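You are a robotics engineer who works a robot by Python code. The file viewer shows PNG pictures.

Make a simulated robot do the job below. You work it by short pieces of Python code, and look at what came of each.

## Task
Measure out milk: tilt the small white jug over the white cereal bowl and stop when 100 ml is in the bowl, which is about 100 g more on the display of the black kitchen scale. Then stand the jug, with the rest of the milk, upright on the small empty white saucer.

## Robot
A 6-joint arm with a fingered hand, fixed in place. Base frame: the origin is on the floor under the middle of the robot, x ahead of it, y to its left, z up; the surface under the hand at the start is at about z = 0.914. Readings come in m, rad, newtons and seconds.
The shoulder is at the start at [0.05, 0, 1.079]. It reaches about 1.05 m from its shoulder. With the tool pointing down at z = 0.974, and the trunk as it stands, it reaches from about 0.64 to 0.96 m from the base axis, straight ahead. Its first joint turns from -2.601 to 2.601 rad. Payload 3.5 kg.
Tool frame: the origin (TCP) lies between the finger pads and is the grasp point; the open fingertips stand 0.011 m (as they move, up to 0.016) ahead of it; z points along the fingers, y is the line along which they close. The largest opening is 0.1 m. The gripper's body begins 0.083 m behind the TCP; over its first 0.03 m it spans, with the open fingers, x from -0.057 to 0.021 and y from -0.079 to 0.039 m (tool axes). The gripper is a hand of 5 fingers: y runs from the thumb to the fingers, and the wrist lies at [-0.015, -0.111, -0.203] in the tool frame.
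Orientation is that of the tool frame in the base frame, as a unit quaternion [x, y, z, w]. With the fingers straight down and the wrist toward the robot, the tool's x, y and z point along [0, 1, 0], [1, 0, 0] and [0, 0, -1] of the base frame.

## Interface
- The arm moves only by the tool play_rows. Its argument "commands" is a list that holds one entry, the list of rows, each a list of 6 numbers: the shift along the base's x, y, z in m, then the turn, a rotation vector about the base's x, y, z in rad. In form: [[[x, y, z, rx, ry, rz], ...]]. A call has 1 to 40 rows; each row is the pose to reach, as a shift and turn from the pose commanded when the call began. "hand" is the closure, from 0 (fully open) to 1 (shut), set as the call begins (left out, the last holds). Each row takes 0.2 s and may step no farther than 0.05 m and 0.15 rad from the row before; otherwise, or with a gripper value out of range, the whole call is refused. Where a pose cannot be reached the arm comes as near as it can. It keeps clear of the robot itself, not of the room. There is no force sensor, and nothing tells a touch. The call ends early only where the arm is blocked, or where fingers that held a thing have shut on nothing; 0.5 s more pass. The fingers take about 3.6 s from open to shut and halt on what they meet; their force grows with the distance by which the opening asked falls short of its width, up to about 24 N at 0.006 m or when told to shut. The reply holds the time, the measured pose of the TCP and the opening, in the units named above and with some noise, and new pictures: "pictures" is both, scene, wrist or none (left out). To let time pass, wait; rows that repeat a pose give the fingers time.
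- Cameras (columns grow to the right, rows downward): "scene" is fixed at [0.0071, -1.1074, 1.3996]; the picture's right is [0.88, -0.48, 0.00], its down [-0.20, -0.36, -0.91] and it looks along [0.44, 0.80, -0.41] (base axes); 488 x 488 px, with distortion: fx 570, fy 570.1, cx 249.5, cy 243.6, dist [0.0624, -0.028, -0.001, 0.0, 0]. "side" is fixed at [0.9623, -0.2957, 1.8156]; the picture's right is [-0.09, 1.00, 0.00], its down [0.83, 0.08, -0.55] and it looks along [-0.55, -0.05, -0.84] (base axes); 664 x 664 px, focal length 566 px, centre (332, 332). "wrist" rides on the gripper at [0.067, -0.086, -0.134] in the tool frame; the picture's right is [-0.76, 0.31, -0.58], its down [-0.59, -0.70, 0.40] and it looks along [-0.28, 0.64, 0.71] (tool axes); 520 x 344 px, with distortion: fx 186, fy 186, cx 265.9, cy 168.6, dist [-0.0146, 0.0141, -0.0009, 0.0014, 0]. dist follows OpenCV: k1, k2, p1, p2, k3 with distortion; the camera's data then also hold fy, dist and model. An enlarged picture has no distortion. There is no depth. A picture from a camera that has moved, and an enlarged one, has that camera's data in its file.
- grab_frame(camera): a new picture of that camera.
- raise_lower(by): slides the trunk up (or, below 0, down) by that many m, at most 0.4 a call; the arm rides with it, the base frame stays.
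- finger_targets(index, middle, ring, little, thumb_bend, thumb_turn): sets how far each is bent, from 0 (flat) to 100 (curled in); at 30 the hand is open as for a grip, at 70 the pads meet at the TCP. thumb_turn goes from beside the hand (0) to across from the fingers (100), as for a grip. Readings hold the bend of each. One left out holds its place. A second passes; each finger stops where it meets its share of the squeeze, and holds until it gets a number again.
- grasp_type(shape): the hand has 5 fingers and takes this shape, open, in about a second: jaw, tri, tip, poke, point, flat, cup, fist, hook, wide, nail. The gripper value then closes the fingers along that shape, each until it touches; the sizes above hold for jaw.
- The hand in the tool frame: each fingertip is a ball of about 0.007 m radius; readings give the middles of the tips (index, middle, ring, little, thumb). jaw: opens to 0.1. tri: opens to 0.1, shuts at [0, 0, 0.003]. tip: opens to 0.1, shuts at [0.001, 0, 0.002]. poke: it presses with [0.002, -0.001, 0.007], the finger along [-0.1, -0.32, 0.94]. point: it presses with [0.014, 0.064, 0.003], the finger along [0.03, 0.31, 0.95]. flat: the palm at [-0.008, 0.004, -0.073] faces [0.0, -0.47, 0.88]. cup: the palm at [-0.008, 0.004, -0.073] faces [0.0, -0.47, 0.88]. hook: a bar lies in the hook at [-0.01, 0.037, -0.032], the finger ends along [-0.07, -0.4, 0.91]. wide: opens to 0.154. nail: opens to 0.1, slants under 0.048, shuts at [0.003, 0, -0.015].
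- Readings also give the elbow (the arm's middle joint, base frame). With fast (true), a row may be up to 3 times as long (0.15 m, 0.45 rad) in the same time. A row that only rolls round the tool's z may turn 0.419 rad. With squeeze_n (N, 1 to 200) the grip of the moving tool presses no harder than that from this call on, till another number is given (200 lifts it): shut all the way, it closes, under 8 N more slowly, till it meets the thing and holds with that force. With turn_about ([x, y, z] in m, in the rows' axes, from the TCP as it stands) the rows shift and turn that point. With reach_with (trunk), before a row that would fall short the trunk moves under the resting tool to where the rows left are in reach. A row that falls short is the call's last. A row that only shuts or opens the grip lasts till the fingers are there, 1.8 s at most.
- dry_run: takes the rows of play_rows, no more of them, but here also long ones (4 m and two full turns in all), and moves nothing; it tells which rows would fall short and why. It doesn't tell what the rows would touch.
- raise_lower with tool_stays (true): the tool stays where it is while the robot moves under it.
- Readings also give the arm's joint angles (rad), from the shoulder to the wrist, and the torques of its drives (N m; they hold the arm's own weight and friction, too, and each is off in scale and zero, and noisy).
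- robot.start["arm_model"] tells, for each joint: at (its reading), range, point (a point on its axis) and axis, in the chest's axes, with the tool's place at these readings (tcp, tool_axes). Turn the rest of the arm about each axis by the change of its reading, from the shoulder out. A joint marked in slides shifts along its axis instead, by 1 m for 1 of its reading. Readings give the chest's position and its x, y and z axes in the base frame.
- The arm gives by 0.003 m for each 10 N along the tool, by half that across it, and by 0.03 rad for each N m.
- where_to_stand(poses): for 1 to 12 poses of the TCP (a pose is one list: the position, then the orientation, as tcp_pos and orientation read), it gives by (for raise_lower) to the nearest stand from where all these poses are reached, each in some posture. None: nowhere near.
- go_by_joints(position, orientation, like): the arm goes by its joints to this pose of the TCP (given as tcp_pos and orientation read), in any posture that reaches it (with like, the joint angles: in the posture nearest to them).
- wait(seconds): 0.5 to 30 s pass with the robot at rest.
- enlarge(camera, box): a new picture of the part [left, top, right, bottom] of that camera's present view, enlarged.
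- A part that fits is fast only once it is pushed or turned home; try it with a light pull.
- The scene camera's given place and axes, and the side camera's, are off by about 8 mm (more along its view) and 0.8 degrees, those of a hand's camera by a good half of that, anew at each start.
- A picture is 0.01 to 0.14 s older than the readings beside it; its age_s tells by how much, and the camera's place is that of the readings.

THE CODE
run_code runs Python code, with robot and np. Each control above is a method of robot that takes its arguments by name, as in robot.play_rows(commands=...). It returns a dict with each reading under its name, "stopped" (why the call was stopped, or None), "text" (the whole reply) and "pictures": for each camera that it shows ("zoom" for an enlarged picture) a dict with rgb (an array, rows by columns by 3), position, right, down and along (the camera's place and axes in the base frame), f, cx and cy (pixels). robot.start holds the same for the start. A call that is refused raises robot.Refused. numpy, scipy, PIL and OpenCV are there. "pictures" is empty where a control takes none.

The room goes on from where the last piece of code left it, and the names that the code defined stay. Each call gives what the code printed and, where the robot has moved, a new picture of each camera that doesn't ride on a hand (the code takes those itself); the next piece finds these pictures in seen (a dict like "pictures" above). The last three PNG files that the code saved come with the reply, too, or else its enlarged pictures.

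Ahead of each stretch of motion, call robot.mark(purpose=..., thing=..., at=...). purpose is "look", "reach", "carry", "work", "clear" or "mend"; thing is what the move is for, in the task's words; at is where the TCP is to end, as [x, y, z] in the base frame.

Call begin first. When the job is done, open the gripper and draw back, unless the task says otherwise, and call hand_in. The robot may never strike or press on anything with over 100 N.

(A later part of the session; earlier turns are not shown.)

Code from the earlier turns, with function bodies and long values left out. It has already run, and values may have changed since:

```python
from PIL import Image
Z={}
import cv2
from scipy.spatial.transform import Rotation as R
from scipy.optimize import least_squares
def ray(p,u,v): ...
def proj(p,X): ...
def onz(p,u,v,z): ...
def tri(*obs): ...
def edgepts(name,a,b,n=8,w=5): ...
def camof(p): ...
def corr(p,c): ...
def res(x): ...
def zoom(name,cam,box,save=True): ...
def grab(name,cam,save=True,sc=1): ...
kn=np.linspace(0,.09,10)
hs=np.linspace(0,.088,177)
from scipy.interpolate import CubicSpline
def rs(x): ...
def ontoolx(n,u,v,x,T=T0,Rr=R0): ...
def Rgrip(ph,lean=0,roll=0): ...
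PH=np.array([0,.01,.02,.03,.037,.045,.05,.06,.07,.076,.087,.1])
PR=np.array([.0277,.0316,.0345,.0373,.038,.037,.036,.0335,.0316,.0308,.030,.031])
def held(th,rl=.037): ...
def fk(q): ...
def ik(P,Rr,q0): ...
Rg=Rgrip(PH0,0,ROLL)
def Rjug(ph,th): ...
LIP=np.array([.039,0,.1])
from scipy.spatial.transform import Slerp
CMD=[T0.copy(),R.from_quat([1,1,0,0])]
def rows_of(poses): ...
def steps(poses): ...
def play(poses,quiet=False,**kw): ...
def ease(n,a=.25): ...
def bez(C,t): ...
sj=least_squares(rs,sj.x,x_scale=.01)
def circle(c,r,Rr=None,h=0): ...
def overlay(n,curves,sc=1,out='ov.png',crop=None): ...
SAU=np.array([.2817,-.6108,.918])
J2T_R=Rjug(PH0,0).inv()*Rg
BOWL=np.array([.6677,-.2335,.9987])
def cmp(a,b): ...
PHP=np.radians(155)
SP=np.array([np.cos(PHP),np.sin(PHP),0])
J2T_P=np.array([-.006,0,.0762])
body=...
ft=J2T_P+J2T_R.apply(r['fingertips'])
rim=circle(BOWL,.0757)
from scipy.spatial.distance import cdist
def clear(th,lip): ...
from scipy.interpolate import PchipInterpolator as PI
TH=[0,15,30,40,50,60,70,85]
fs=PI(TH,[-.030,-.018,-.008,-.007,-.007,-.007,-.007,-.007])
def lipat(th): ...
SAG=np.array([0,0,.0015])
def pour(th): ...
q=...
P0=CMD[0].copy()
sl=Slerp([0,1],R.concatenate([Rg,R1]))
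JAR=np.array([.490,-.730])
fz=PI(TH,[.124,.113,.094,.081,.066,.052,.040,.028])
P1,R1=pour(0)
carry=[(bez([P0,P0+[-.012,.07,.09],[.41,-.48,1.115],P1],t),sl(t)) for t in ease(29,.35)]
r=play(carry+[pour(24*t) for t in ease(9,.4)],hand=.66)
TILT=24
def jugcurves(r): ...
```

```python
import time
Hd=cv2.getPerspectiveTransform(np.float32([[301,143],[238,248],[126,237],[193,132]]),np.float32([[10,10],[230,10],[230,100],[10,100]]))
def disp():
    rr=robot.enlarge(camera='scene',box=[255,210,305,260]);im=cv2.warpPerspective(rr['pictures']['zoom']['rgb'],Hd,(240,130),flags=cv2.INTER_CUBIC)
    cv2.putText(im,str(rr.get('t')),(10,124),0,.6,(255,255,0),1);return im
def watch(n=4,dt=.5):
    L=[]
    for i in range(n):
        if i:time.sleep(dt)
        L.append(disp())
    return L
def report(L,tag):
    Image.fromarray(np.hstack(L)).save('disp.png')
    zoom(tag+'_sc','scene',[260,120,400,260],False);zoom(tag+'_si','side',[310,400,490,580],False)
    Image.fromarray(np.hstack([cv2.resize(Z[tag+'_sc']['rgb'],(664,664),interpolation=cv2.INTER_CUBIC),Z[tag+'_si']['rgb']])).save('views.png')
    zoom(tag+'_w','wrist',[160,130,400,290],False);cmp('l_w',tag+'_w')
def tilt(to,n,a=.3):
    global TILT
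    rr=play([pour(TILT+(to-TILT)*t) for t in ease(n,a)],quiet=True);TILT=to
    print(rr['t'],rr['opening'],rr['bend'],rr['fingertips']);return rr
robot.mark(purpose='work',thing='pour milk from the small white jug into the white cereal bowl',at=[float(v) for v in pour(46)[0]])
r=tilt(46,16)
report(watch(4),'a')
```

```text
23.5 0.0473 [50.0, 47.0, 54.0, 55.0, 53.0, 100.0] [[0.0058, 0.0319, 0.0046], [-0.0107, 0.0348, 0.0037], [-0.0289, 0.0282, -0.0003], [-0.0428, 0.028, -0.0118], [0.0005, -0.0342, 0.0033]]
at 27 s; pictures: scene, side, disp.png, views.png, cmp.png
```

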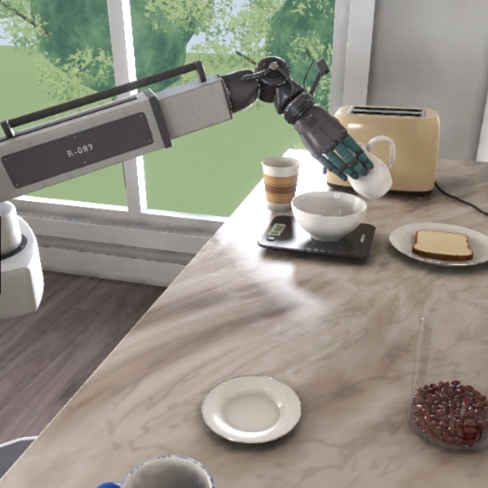

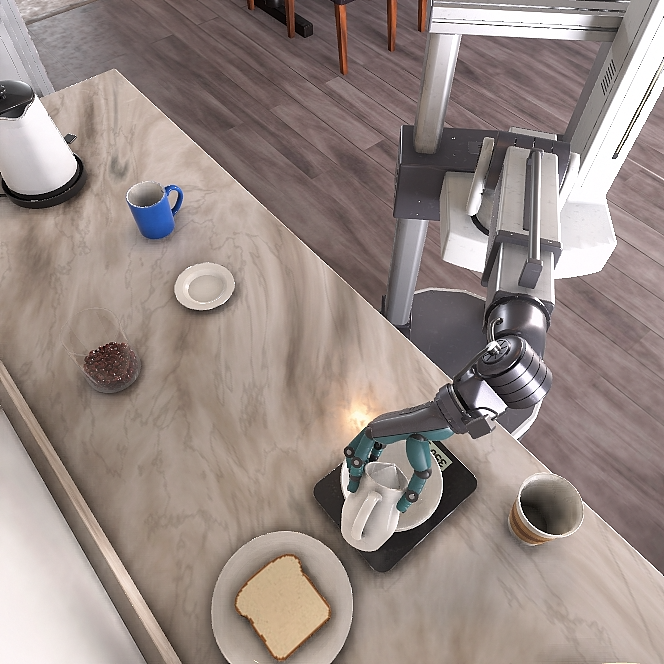

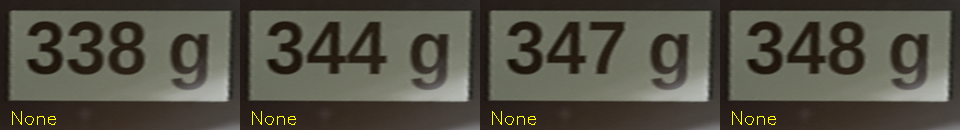

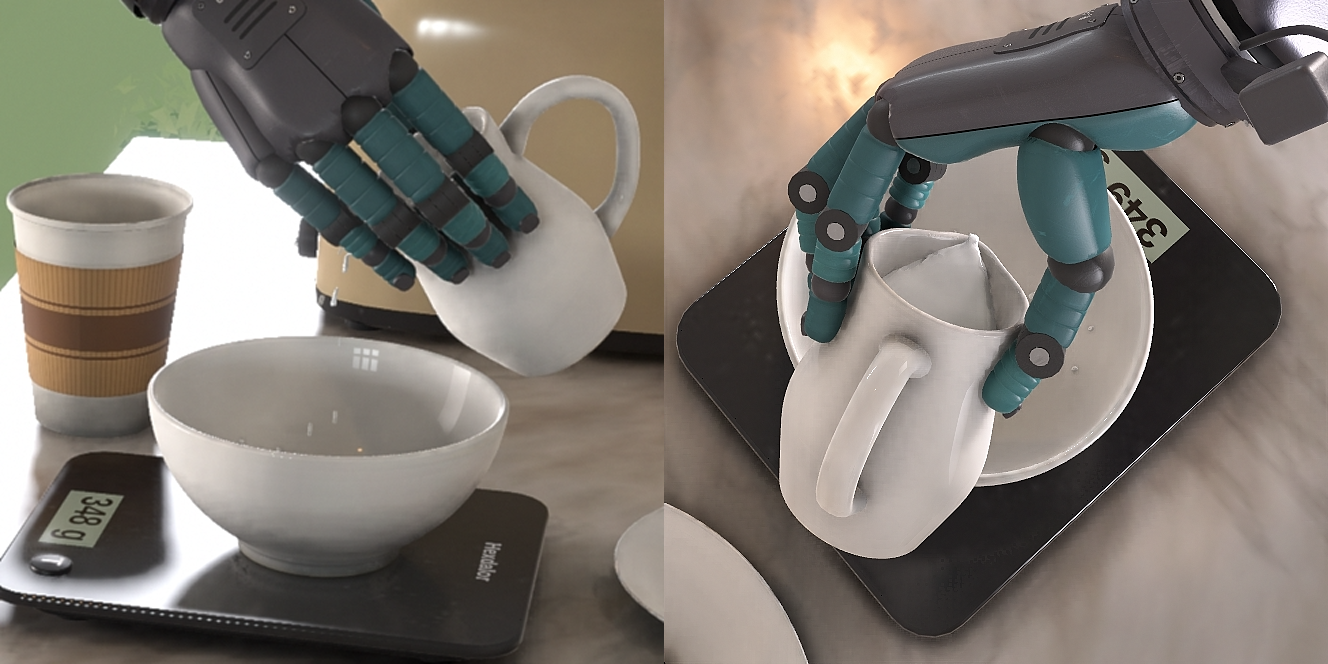

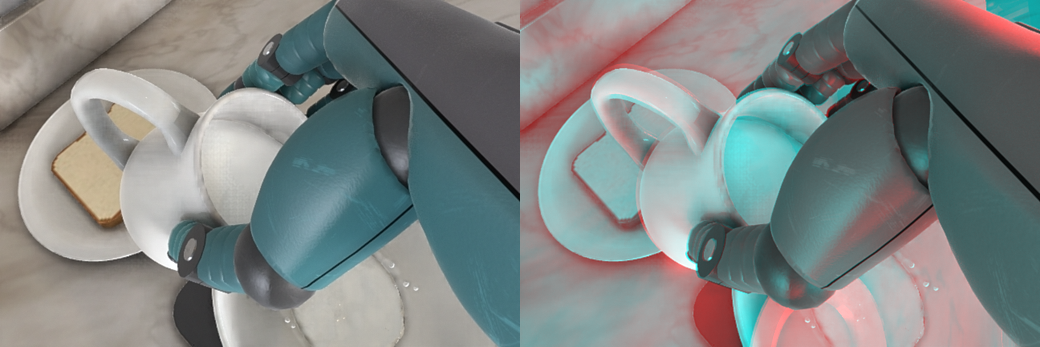

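```python
L=[disp()]
robot.mark(purpose='work',thing='pour milk from the small white jug into the white cereal bowl',at=[float(v) for v in pour(57)[0]])
r=tilt(57,12)
report(L+watch(4),'b')
```

```text
33.9 0.0465 [50.0, 47.0, 53.0, 55.0, 54.0, 100.0] [[0.0058, 0.0319, 0.0046], [-0.0107, 0.0348, 0.0037], [-0.0275, 0.0287, 0.0012], [-0.0428, 0.028, -0.0118], [-0.0013, -0.0341, 0.0028]]
at 38 s; pictures: scene, side, disp.png, views.png, cmp.png
```

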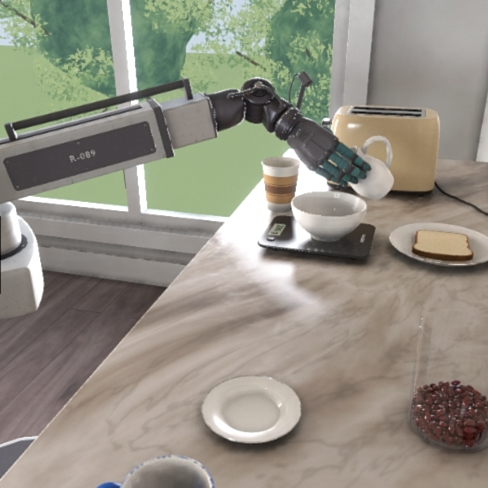

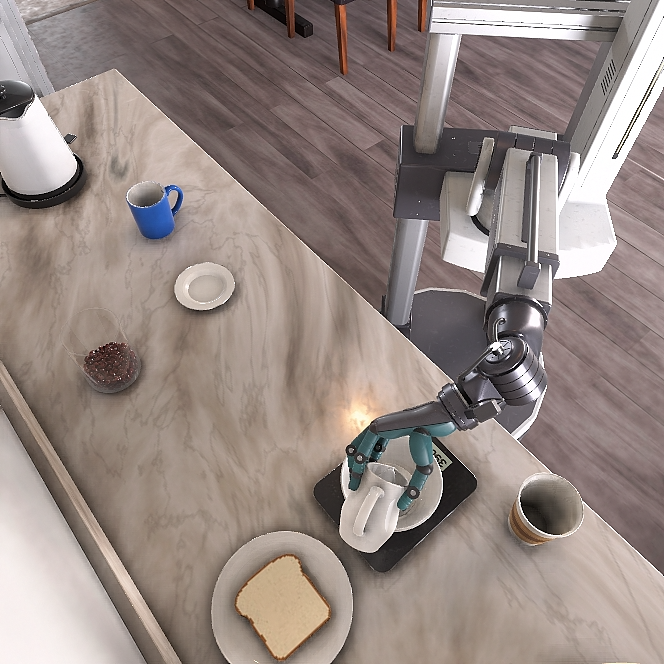

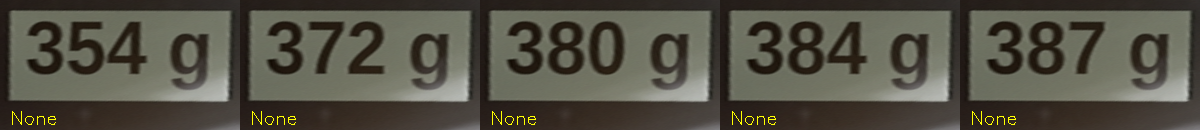

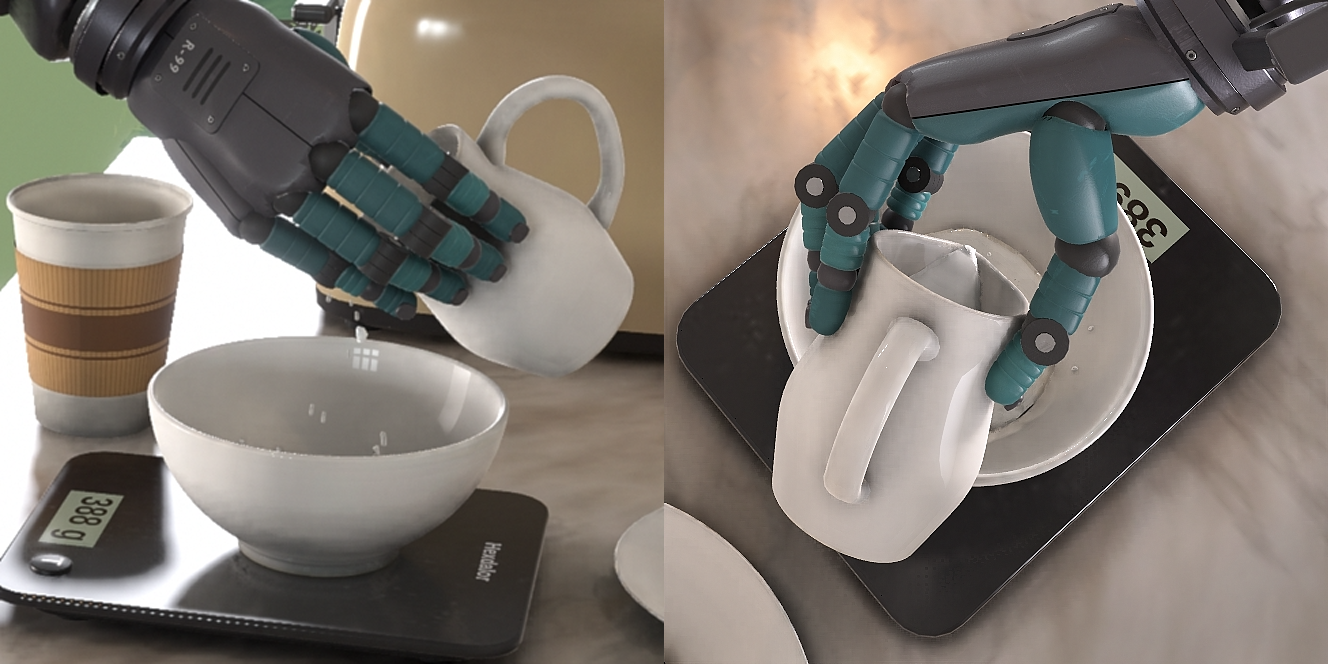

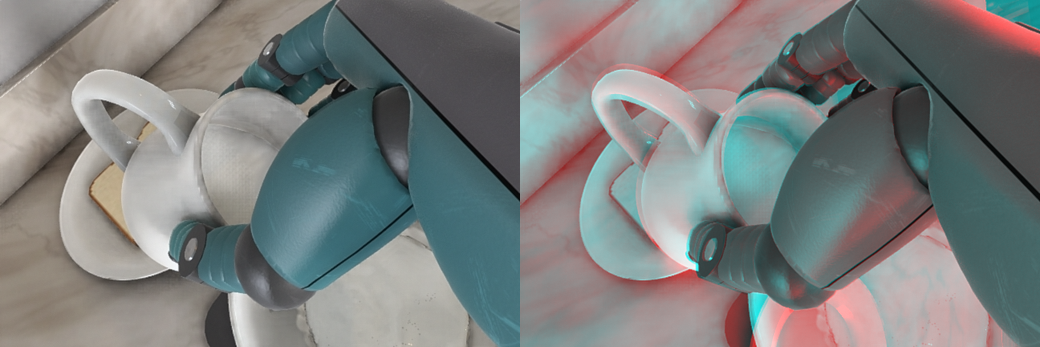

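```python
L=[disp()]
robot.mark(purpose='work',thing='pour milk from the small white jug into the white cereal bowl',at=[float(v) for v in pour(63.5)[0]])
r=tilt(63.5,8)
report(L+watch(4),'c')
```

```text
42.5 0.0465 [50.0, 47.0, 53.0, 55.0, 54.0, 100.0] [[0.0058, 0.0319, 0.0046], [-0.0107, 0.0348, 0.0037], [-0.0273, 0.0287, 0.001], [-0.0428, 0.028, -0.0118], [-0.0013, -0.0341, 0.0028]]
at 46 s; pictures: scene, side, disp.png, views.png, cmp.png
```

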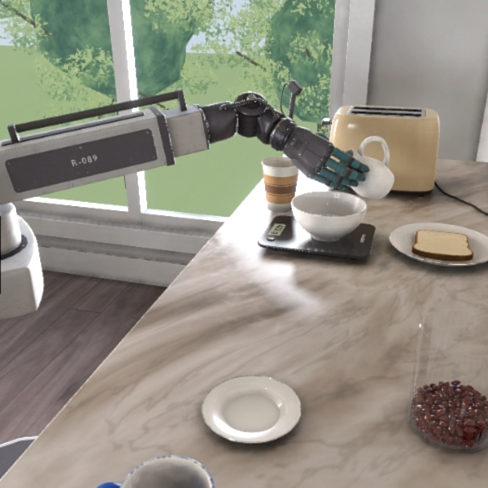

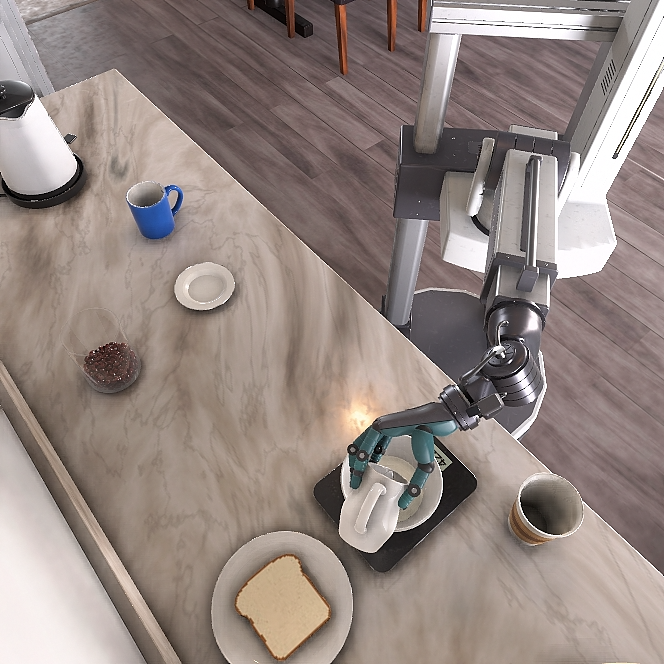

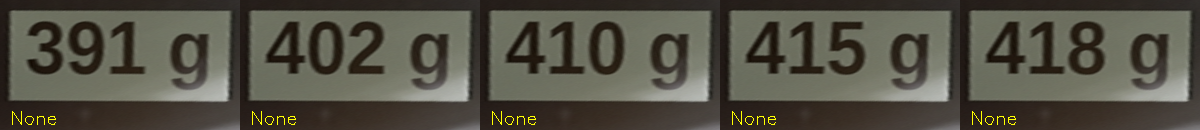

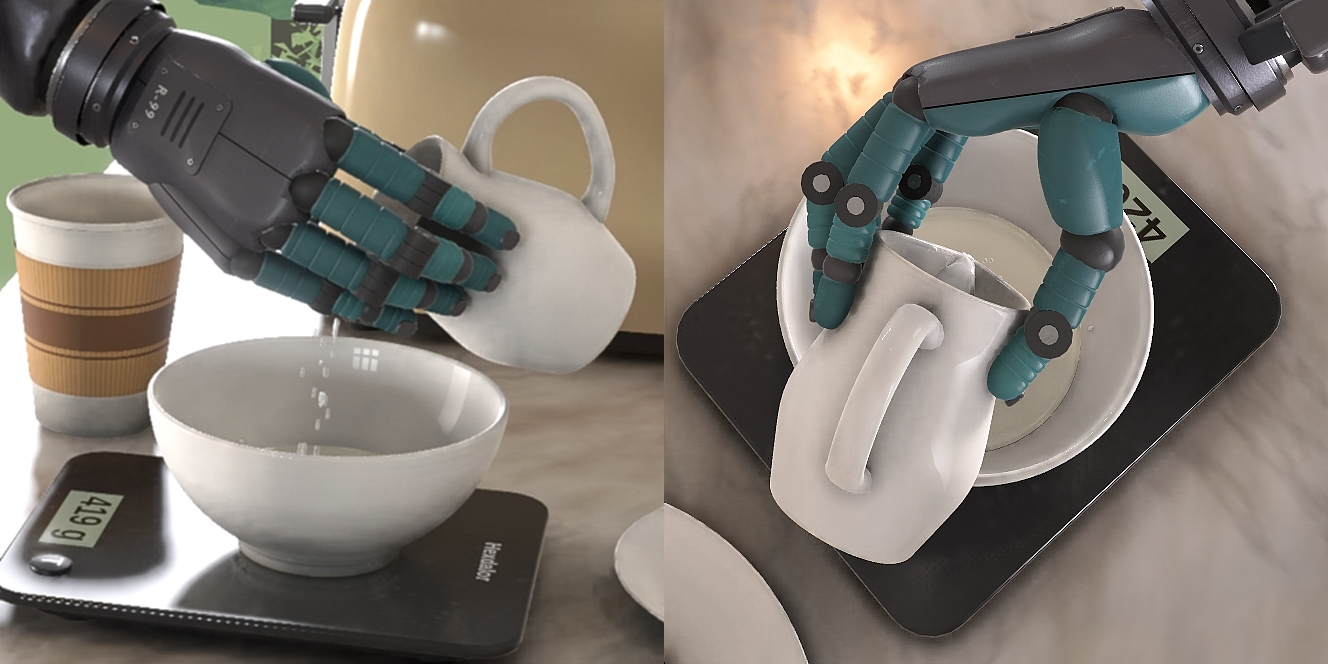

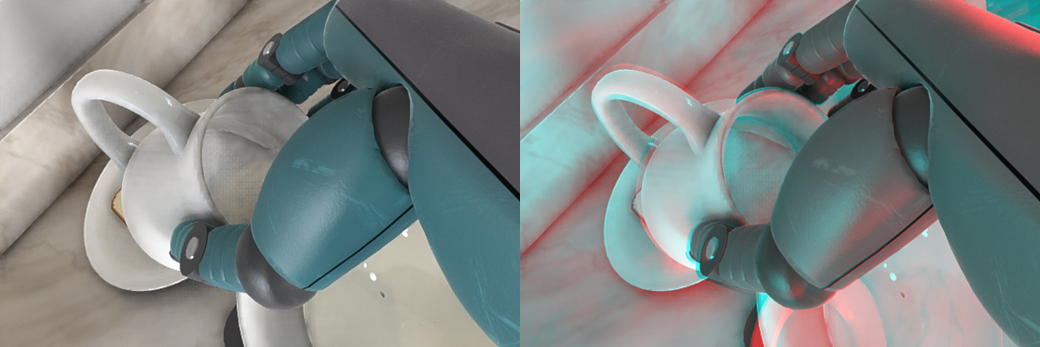

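```python
D=np.array(Image.open('disp.png'));G=lambda x:cv2.cvtColor(np.ascontiguousarray(x),cv2.COLOR_RGB2GRAY).astype(np.float32)
TP={}
for i,txt in enumerate(['391','402','410','415','418']):
    for j,ch in enumerate(txt):TP[ch]=G(D[16:80,240*i+26+40*j:240*i+67+40*j])
TP['6']=TP['9'][::-1,::-1].copy()
t7=np.full((64,41),130,np.float32);cv2.polylines(t7,[np.array([[6,10],[34,10],[22,33],[17,54]])],False,40,9);TP['7']=cv2.GaussianBlur(t7,(0,0),1.5)
def ocr(im):
    g=G(im);return int(''.join(max(TP,key=lambda c:cv2.matchTemplate(g[13:83,23+40*j:70+40*j],TP[c],cv2.TM_CCOEFF_NORMED).max()) for j in range(3)))
L=[disp()];w=ocr(L[0]);print('now',w)
assert 418<=w<=432
to=TILT+(434-w)/5.1+.4
robot.mark(purpose='work',thing='pour milk from the small white jug into the white cereal bowl',at=[float(v) for v in pour(to)[0]])
r=tilt(to,3)
for i in range(16):
    L.append(disp());w=ocr(L[-1]);print(w,end=' ')
    if w>=433:break
    time.sleep(.1)
if w>=432:
    robot.mark(purpose='work',thing='tip the small white jug back to stop the pour',at=[float(v) for v in pour(30)[0]])
    r=tilt(30,10,.25)
L=L[-3:]+watch(2,1);print([ocr(x) for x in L])
report(L,'d')
```

```text
now 426
51.6 0.0447 [50.0, 47.0, 53.0, 55.0, 55.0, 100.0] [[0.0058, 0.0319, 0.0046], [-0.0107, 0.0348, 0.0037], [-0.0272, 0.0282, 0.0014], [-0.0428, 0.028, -0.0118], [0.0003, -0.0325, 0.0032]]
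428 429 430 431 432 433 56.1 0.0447 [50.0, 47.0, 53.0, 55.0, 55.0, 100.0] [[0.0058, 0.0319, 0.0046], [-0.0107, 0.0348, 0.0037], [-0.0272, 0.0282, 0.0014], [-0.0428, 0.028, -0.0118], [0.0003, -0.0325, 0.0032]]
[431, 432, 433, 435, 435]
at 56 s; pictures: scene, side, disp.png, views.png, cmp.png
```

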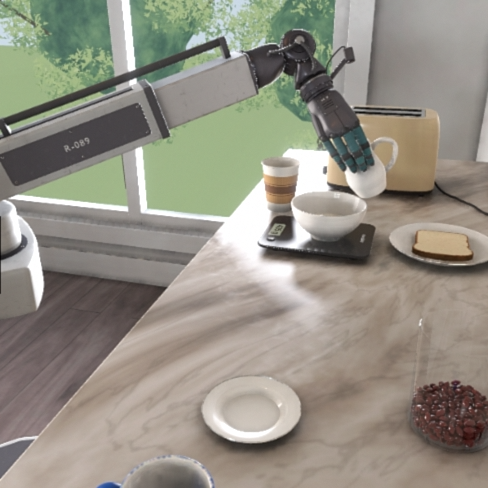

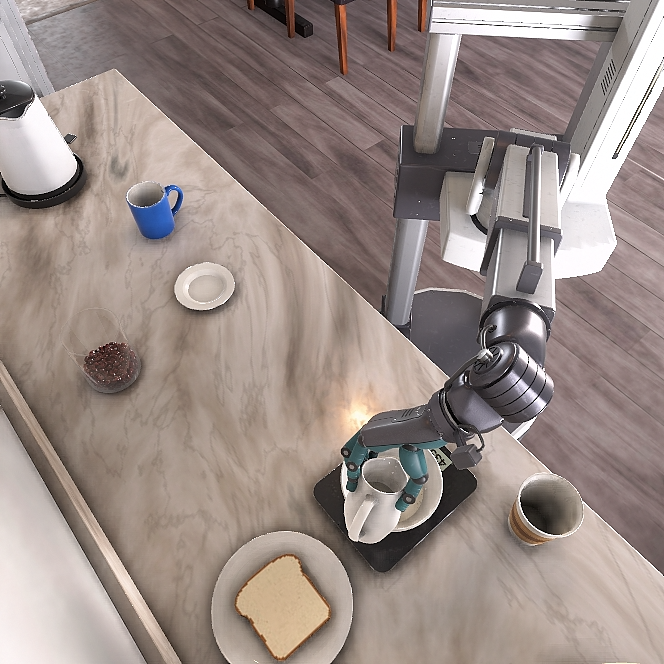

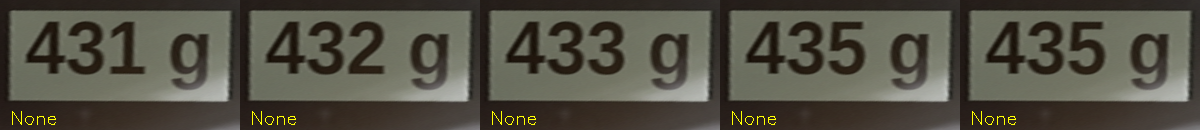

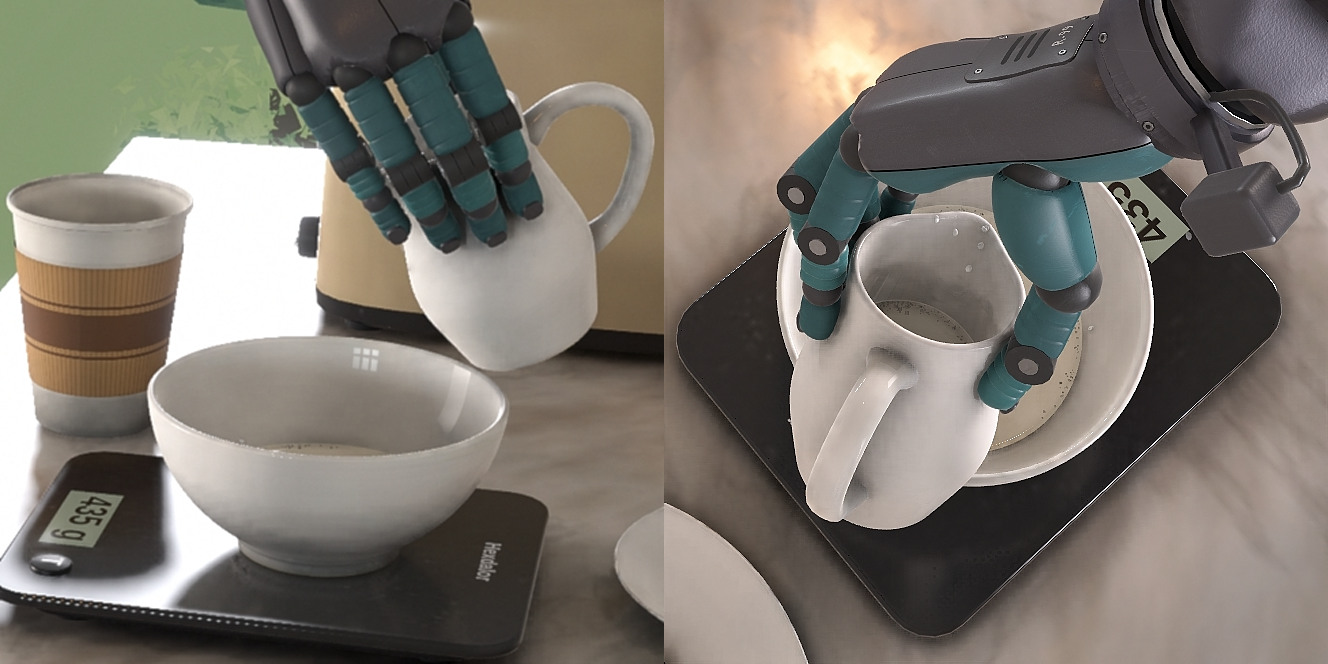

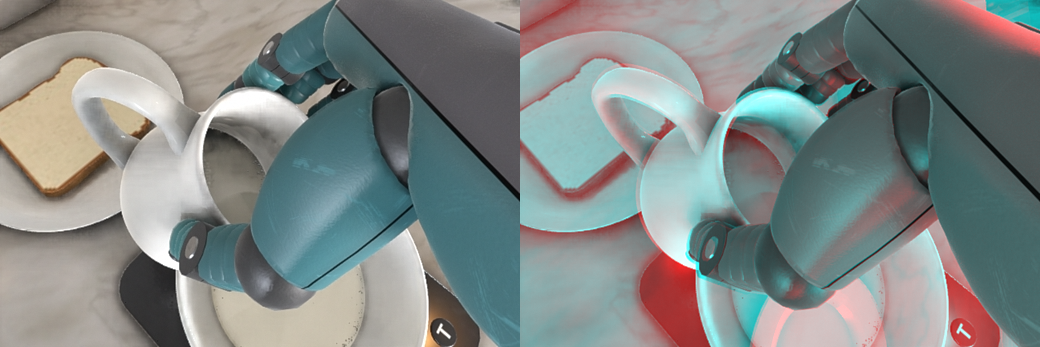

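```python
PHS=np.radians(130)
def place(h,th=2.5,off=np.zeros(3)):
    Rj=Rjug(PHS,np.radians(th));return SAU+[0,0,h]+Rjug(PHS,0).apply(J2T_P)+np.array([0,.0015,.001])+off,Rj*J2T_R
Pa=pour(2.5)[0];Pb,Rb=place(.018)
N=32
ths=np.r_[30+(2.5-30)*ease(9,.4),[2.5]*(N-9)];ts=np.r_[[0]*3,ease(N-3,.35)]
back=[]
for th,t in zip(ths,ts):
    off=bez([Pa,Pa+[-.17,-.14,.015],Pb+[.015,.015,.09],Pb],t)-Pa
    back.append((pour(th)[0]+off,Rjug(PHP+(PHS-PHP)*t,np.radians(th))*J2T_R))
cl=[]
for P,Rr in back:
    B=P+(Rr*J2T_R.inv()).apply(body-J2T_P);cl.append((cdist(B,rim).min(),np.linalg.norm(B[:,:2]-JAR,axis=1).min()-.047))
print(steps(back),np.min(cl,0))
d=robot.dry_run(commands=[rows_of(back+[place(0)])]);print(d['text'])
assert 'every row is in reach' in d['text'] and np.min(cl)>.012 and steps(back)[0]<.05
robot.mark(purpose='carry',thing='small white jug to the small white saucer',at=[float(v) for v in place(0)[0]])
r=play(back)
zoom('s_sc','scene',[175,290,335,450]);zoom('s_si','side',[135,200,255,320]);zoom('s_w','wrist',[160,130,400,290]);
```

```text
(np.float64(0.034224095854355326), 0.07504710763775287) [0.0171 0.0968]
every row is in reach
fingertips at the last pose, as now bent (base frame): [[0.266, -0.64, 0.987], [0.253, -0.629, 0.986], [0.246, -0.612, 0.988], [0.236, -0.601, 1.001], [0.311, -0.594, 0.995]]
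t: 63.5
tcp_pos: [0.2856, -0.6167, 1.0118]
orientation: [0.905, -0.42, 0.045, -0.048]
opening: 0.0447
shape: jaw
bend: [50.0, 47.0, 53.0, 55.0, 55.0, 100.0]
fingertips: [[0.0058, 0.0319, 0.0046], [-0.0107, 0.0348, 0.0037], [-0.0272, 0.0282, 0.0014], [-0.0428, 0.028, -0.0118], [0.0003, -0.0325, 0.0032]]
joint angles: [1.082, 1.806, 0.0, 0.15, -0.503, -1.637, 1.293]
joint torques: [-0.53, 17.82, -0.58, 8.56, -1.04, 0.37, 0.05]
elbow: [0.2917, -0.4555, 1.202]
joints allow a turn about the tool's z of: [0.524, -2.269]
trunk travel left (down, up): [-0.574, 0.136]
chest position: [-0.001, -0.0007, 1.0776]
chest axes: [[1.0, 0.0, 0.0012], [0.0, 1.0, 0.0008], [-0.0012, -0.0008, 1.0]]
err [ 0.     -0.0028 -0.0014] [ 0.2182 -0.0387  0.0685]
at 64 s; pictures: scene, side, s_sc.png, s_si.png, s_w.png
```

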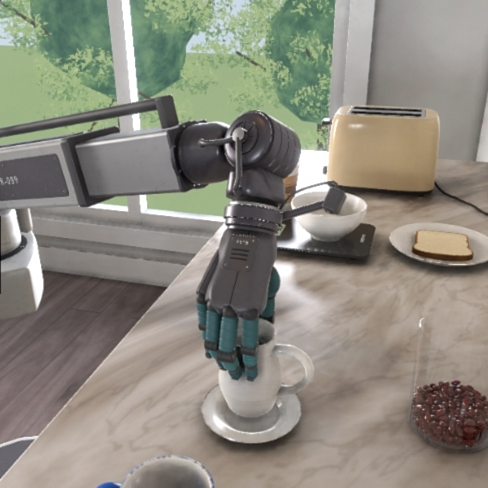

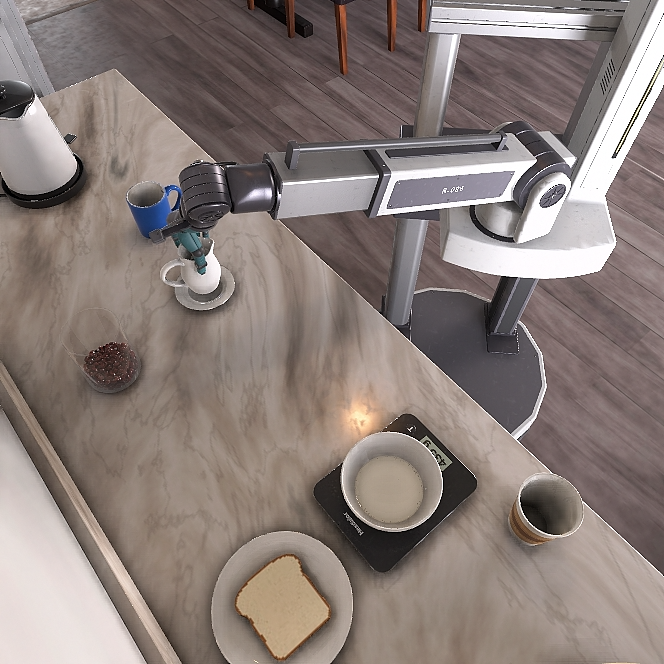

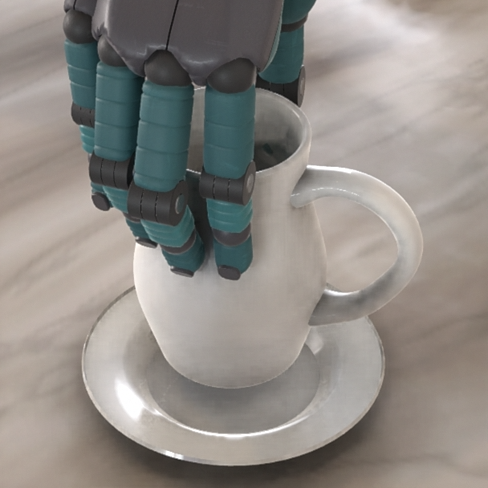

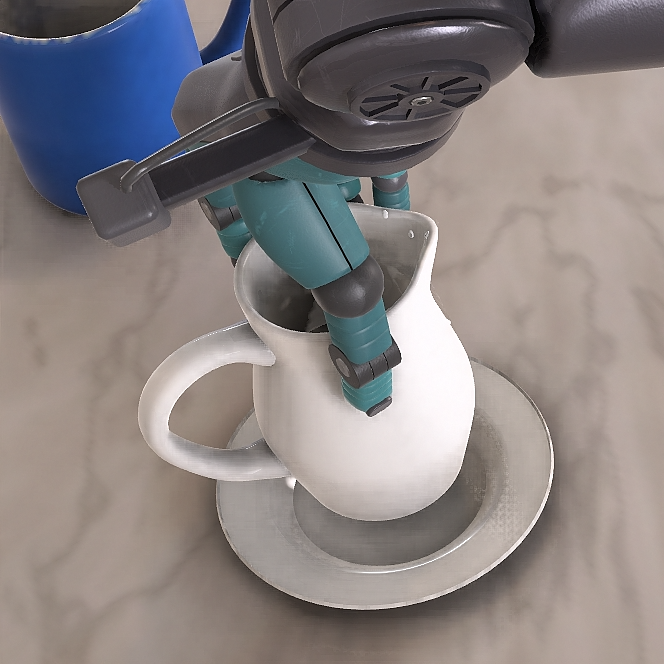

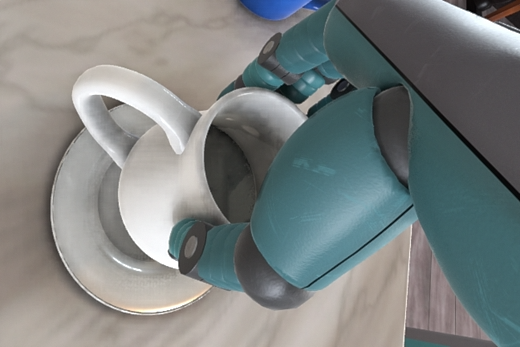

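```python
sil2={'s_sc':[(133,270),(137,300),(150,330),(165,360),(190,380),(230,388),(270,380),(298,357),(308,332),(323,295),(328,262),(323,235)],
's_si':[(253,385),(256,420),(270,450),(295,480),(325,506),(380,521),(425,508),(457,478),(468,440),(475,400),(469,360),(445,315)]}
rim2={'s_sc':[(275,93),(300,108),(311,135),(300,162)],'s_si':[(234,285),(243,252)]}
rr_=CubicSpline(kn,sj.x[2:])(hs)
def rs2(x):
    Rj=R.from_rotvec([x[3],x[4],0]);o_=[]
    for S,isrim in((sil2,0),(rim2,1)):
      for n,L in S.items():
        for u,v in L:
            o,d=ray(n,u,v);o=Rj.inv().apply(o-x[:3]);d=Rj.inv().apply(d)
            if isrim:o_.append((np.linalg.norm((o+d*(.0994-o[2])/d[2])[:2])-.0316)/.001)
            else:o_.append(np.min(np.linalg.norm((o+d*((hs-o[2])/d[2])[:,None])[:,:2],axis=1)-rr_)/.0005)
    return o_
f=least_squares(rs2,np.r_[SAU+[0,0,.018],0,0],x_scale=.01);print(f.x[:3]-SAU,np.degrees(f.x[3:]),f.cost)
Rf=R.from_rotvec([*f.x[3:],0]);cv_=[circle(f.x[:3],.0316,Rf,.0994),circle(f.x[:3],.0277,Rf),circle(SAU,.0345),circle(SAU,.06,h=.0095)]
overlay('s_sc',cv_,out='o1.png');overlay('s_si',cv_,out='o2.png')
```

```text
[-0.0005  0.001   0.0164] [ 0.5131 -0.9907] 12.485121321899726
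at 64 s; pictures: o1.png, o2.png
```

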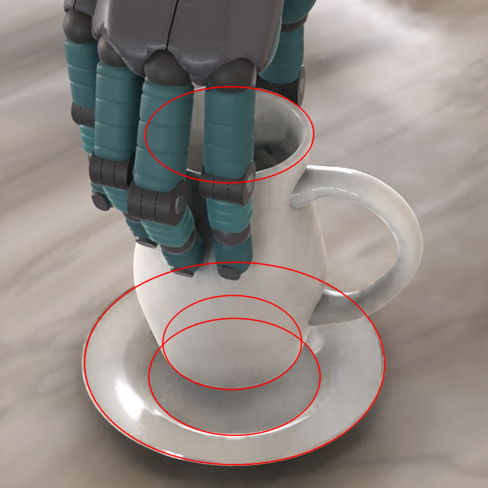

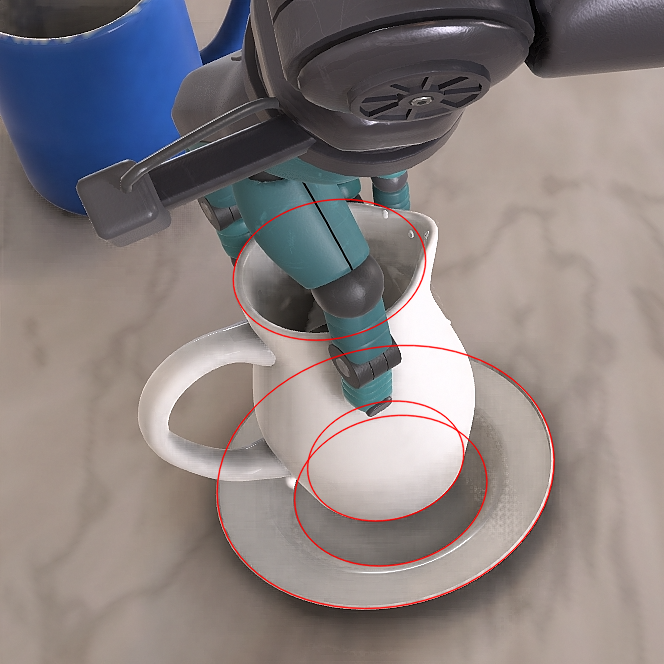

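```python
P0,Rr0=CMD[0].copy(),CMD[1];base=f.x[:3]
dn=[]
for t in ease(7,.45):
    dR=R.from_rotvec(-.8*t*np.r_[f.x[3:],0]);dn.append((base+dR.apply(P0-base)+t*np.array([.0004,-.001,-.0178]),dR*Rr0))
robot.mark(purpose='carry',thing='small white jug onto the small white saucer',at=[float(v) for v in dn[-1][0]])
r=play(dn)
zoom('t_sc','scene',[175,290,335,450]);zoom('t_si','side',[135,200,255,320]);zoom('t_w','wrist',[160,130,400,290],False);cmp('s_w','t_w')
```

```text
t: 65.2
tcp_pos: [0.2879, -0.6162, 0.9957]
orientation: [0.906, -0.419, 0.04, -0.039]
opening: 0.0448
shape: jaw
bend: [50.0, 47.0, 53.0, 55.0, 55.0, 100.0]
fingertips: [[0.0058, 0.0319, 0.0046], [-0.0119, 0.0359, 0.0033], [-0.0272, 0.0282, 0.0014], [-0.0428, 0.028, -0.0118], [-0.0005, -0.034, 0.0027]]
joint angles: [1.075, 1.78, 0.0, 0.147, -0.522, -1.613, 1.311]
joint torques: [-0.66, 14.71, -0.31, 5.99, -0.73, 0.02, 0.03]
elbow: [0.2972, -0.4525, 1.1889]
joints allow a turn about the tool's z of: [0.698, -2.269]
trunk travel left (down, up): [-0.574, 0.136]
chest position: [-0.001, -0.0005, 1.0777]
chest axes: [[1.0, 0.0, 0.0012], [0.0, 1.0, 0.0006], [-0.0012, -0.0006, 1.0]]
err [ 0.0009 -0.0019  0.0003] [-0.073   0.1218  0.2   ]
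at 65 s; pictures: scene, side, t_sc.png, t_si.png, cmp.png
```

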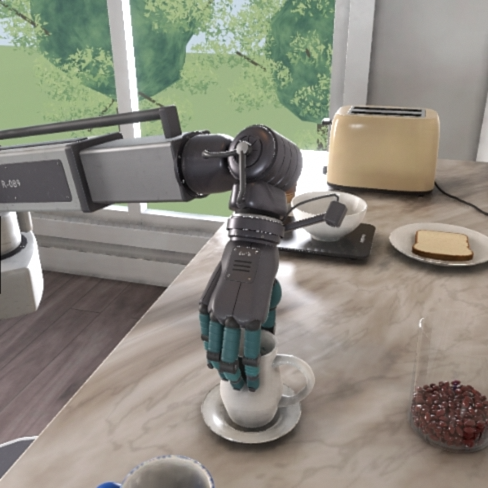

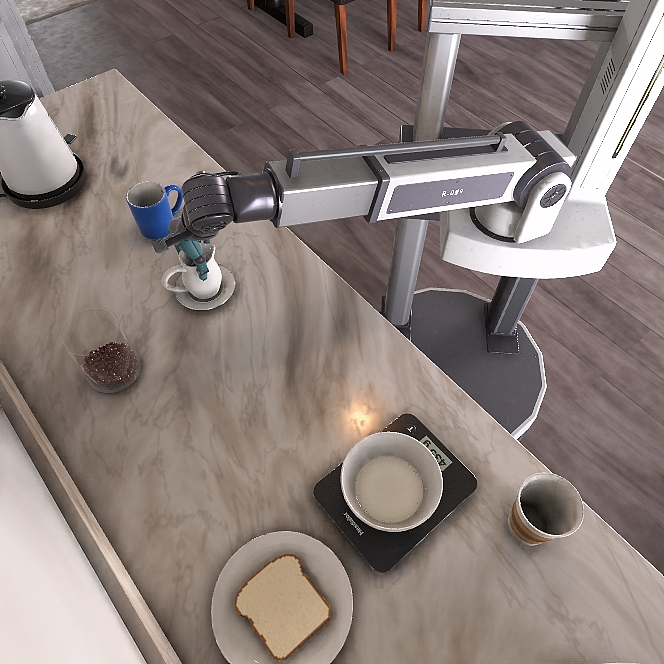

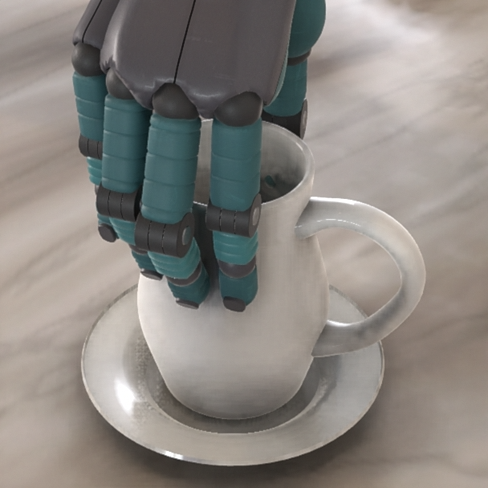

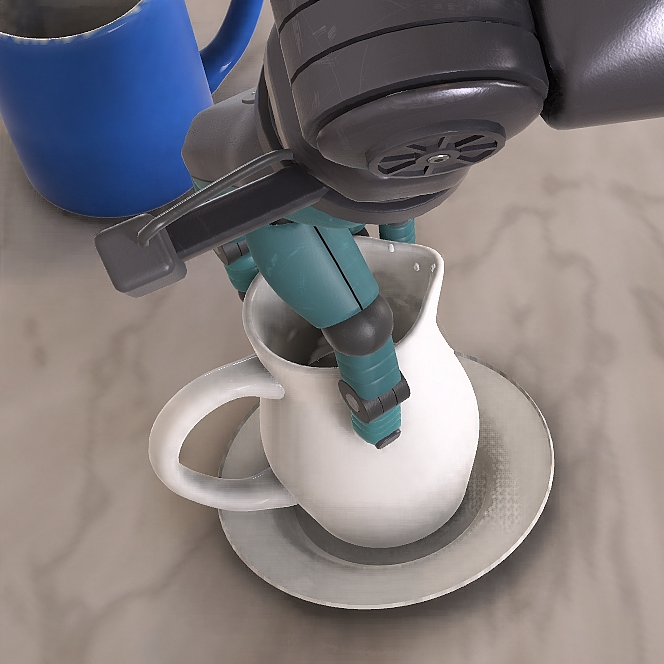

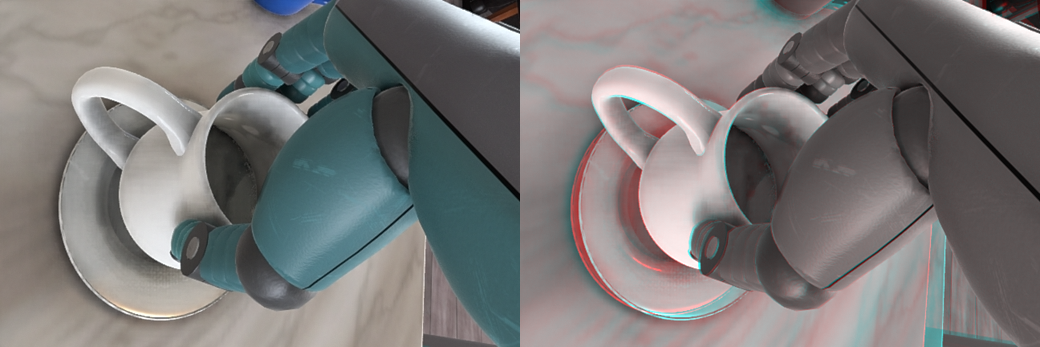

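```python
P0,Rr0=CMD[0].copy(),CMD[1];Pe=P0+[.03,.04,.17]
robot.mark(purpose='clear',thing='small white jug',at=[float(v) for v in Pe])
r=play([(P0,Rr0)],hand=0,quiet=True);print(r['opening'])
if r['opening']>.08:
    r=play([(bez([P0,P0+[0,0,.12],Pe],t),Rr0) for t in ease(10,.4)])
zoom('e_sc','scene',[175,290,335,450]);zoom('e_si','side',[300,390,500,590]);zoom('e_b','scene',[250,165,385,300]);print(ocr(disp()))
```

```text
0.0993
t: 69.6
tcp_pos: [0.3174, -0.5745, 1.1641]
orientation: [0.906, -0.42, 0.041, -0.041]
opening: 0.0993
shape: jaw
bend: [30.0, 30.0, 30.0, 30.0, 28.0, 98.0]
fingertips: [[0.0058, 0.0554, -0.0003], [-0.0112, 0.0576, 0.0036], [-0.028, 0.0577, 0.0], [-0.0424, 0.0545, -0.0214], [0.0006, -0.0581, 0.0034]]
joint angles: [0.997, 2.037, 0.0, 0.185, -0.559, -1.871, 1.241]
joint torques: [0.62, 14.28, -0.54, 14.23, -0.62, 0.31, -0.05]
elbow: [0.3241, -0.4242, 1.3306]
joints allow a turn about the tool's z of: [0.175, -2.269]
trunk travel left (down, up): [-0.574, 0.136]
chest position: [-0.001, -0.0003, 1.0777]
chest axes: [[1.0, 0.0, 0.0012], [0.0, 1.0, 0.0005], [-0.0012, -0.0005, 1.0]]
err [ 0.0004 -0.0002 -0.0013] [ 0.091  -0.0738  0.1009]
435
at 70 s; pictures: scene, side, e_sc.png, e_si.png, e_b.png
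```

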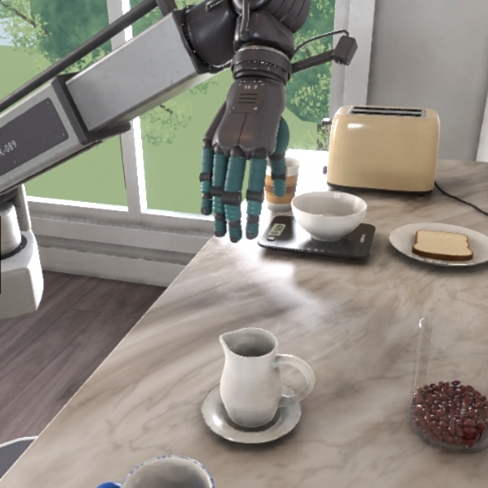

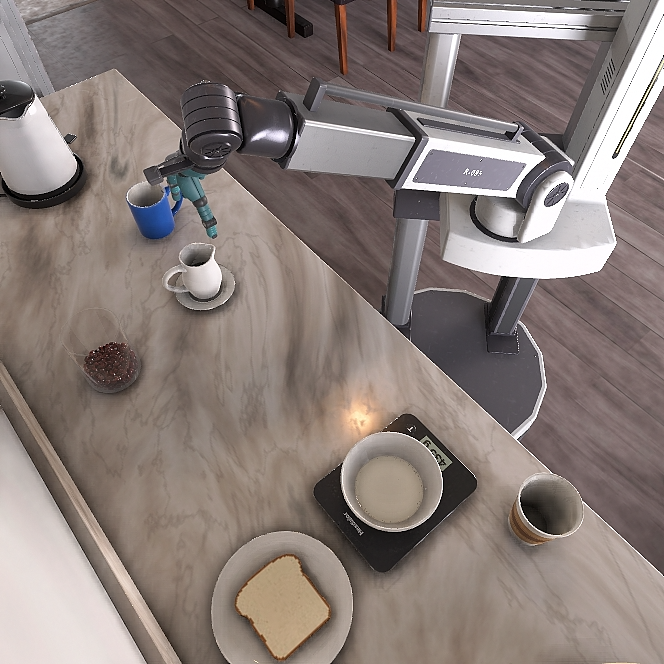

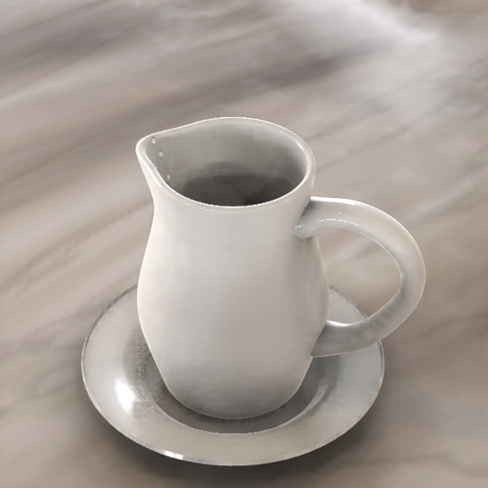

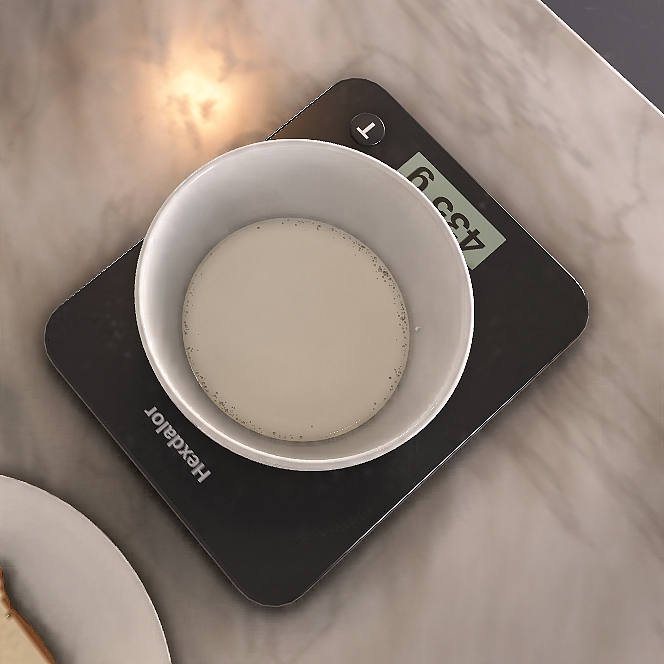

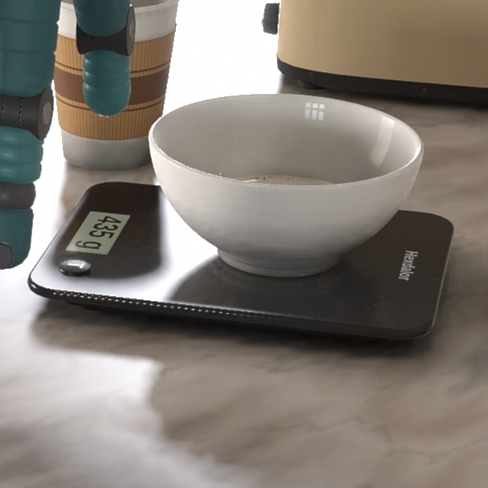

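Request:
hand_in()

```text
Handed in.
```

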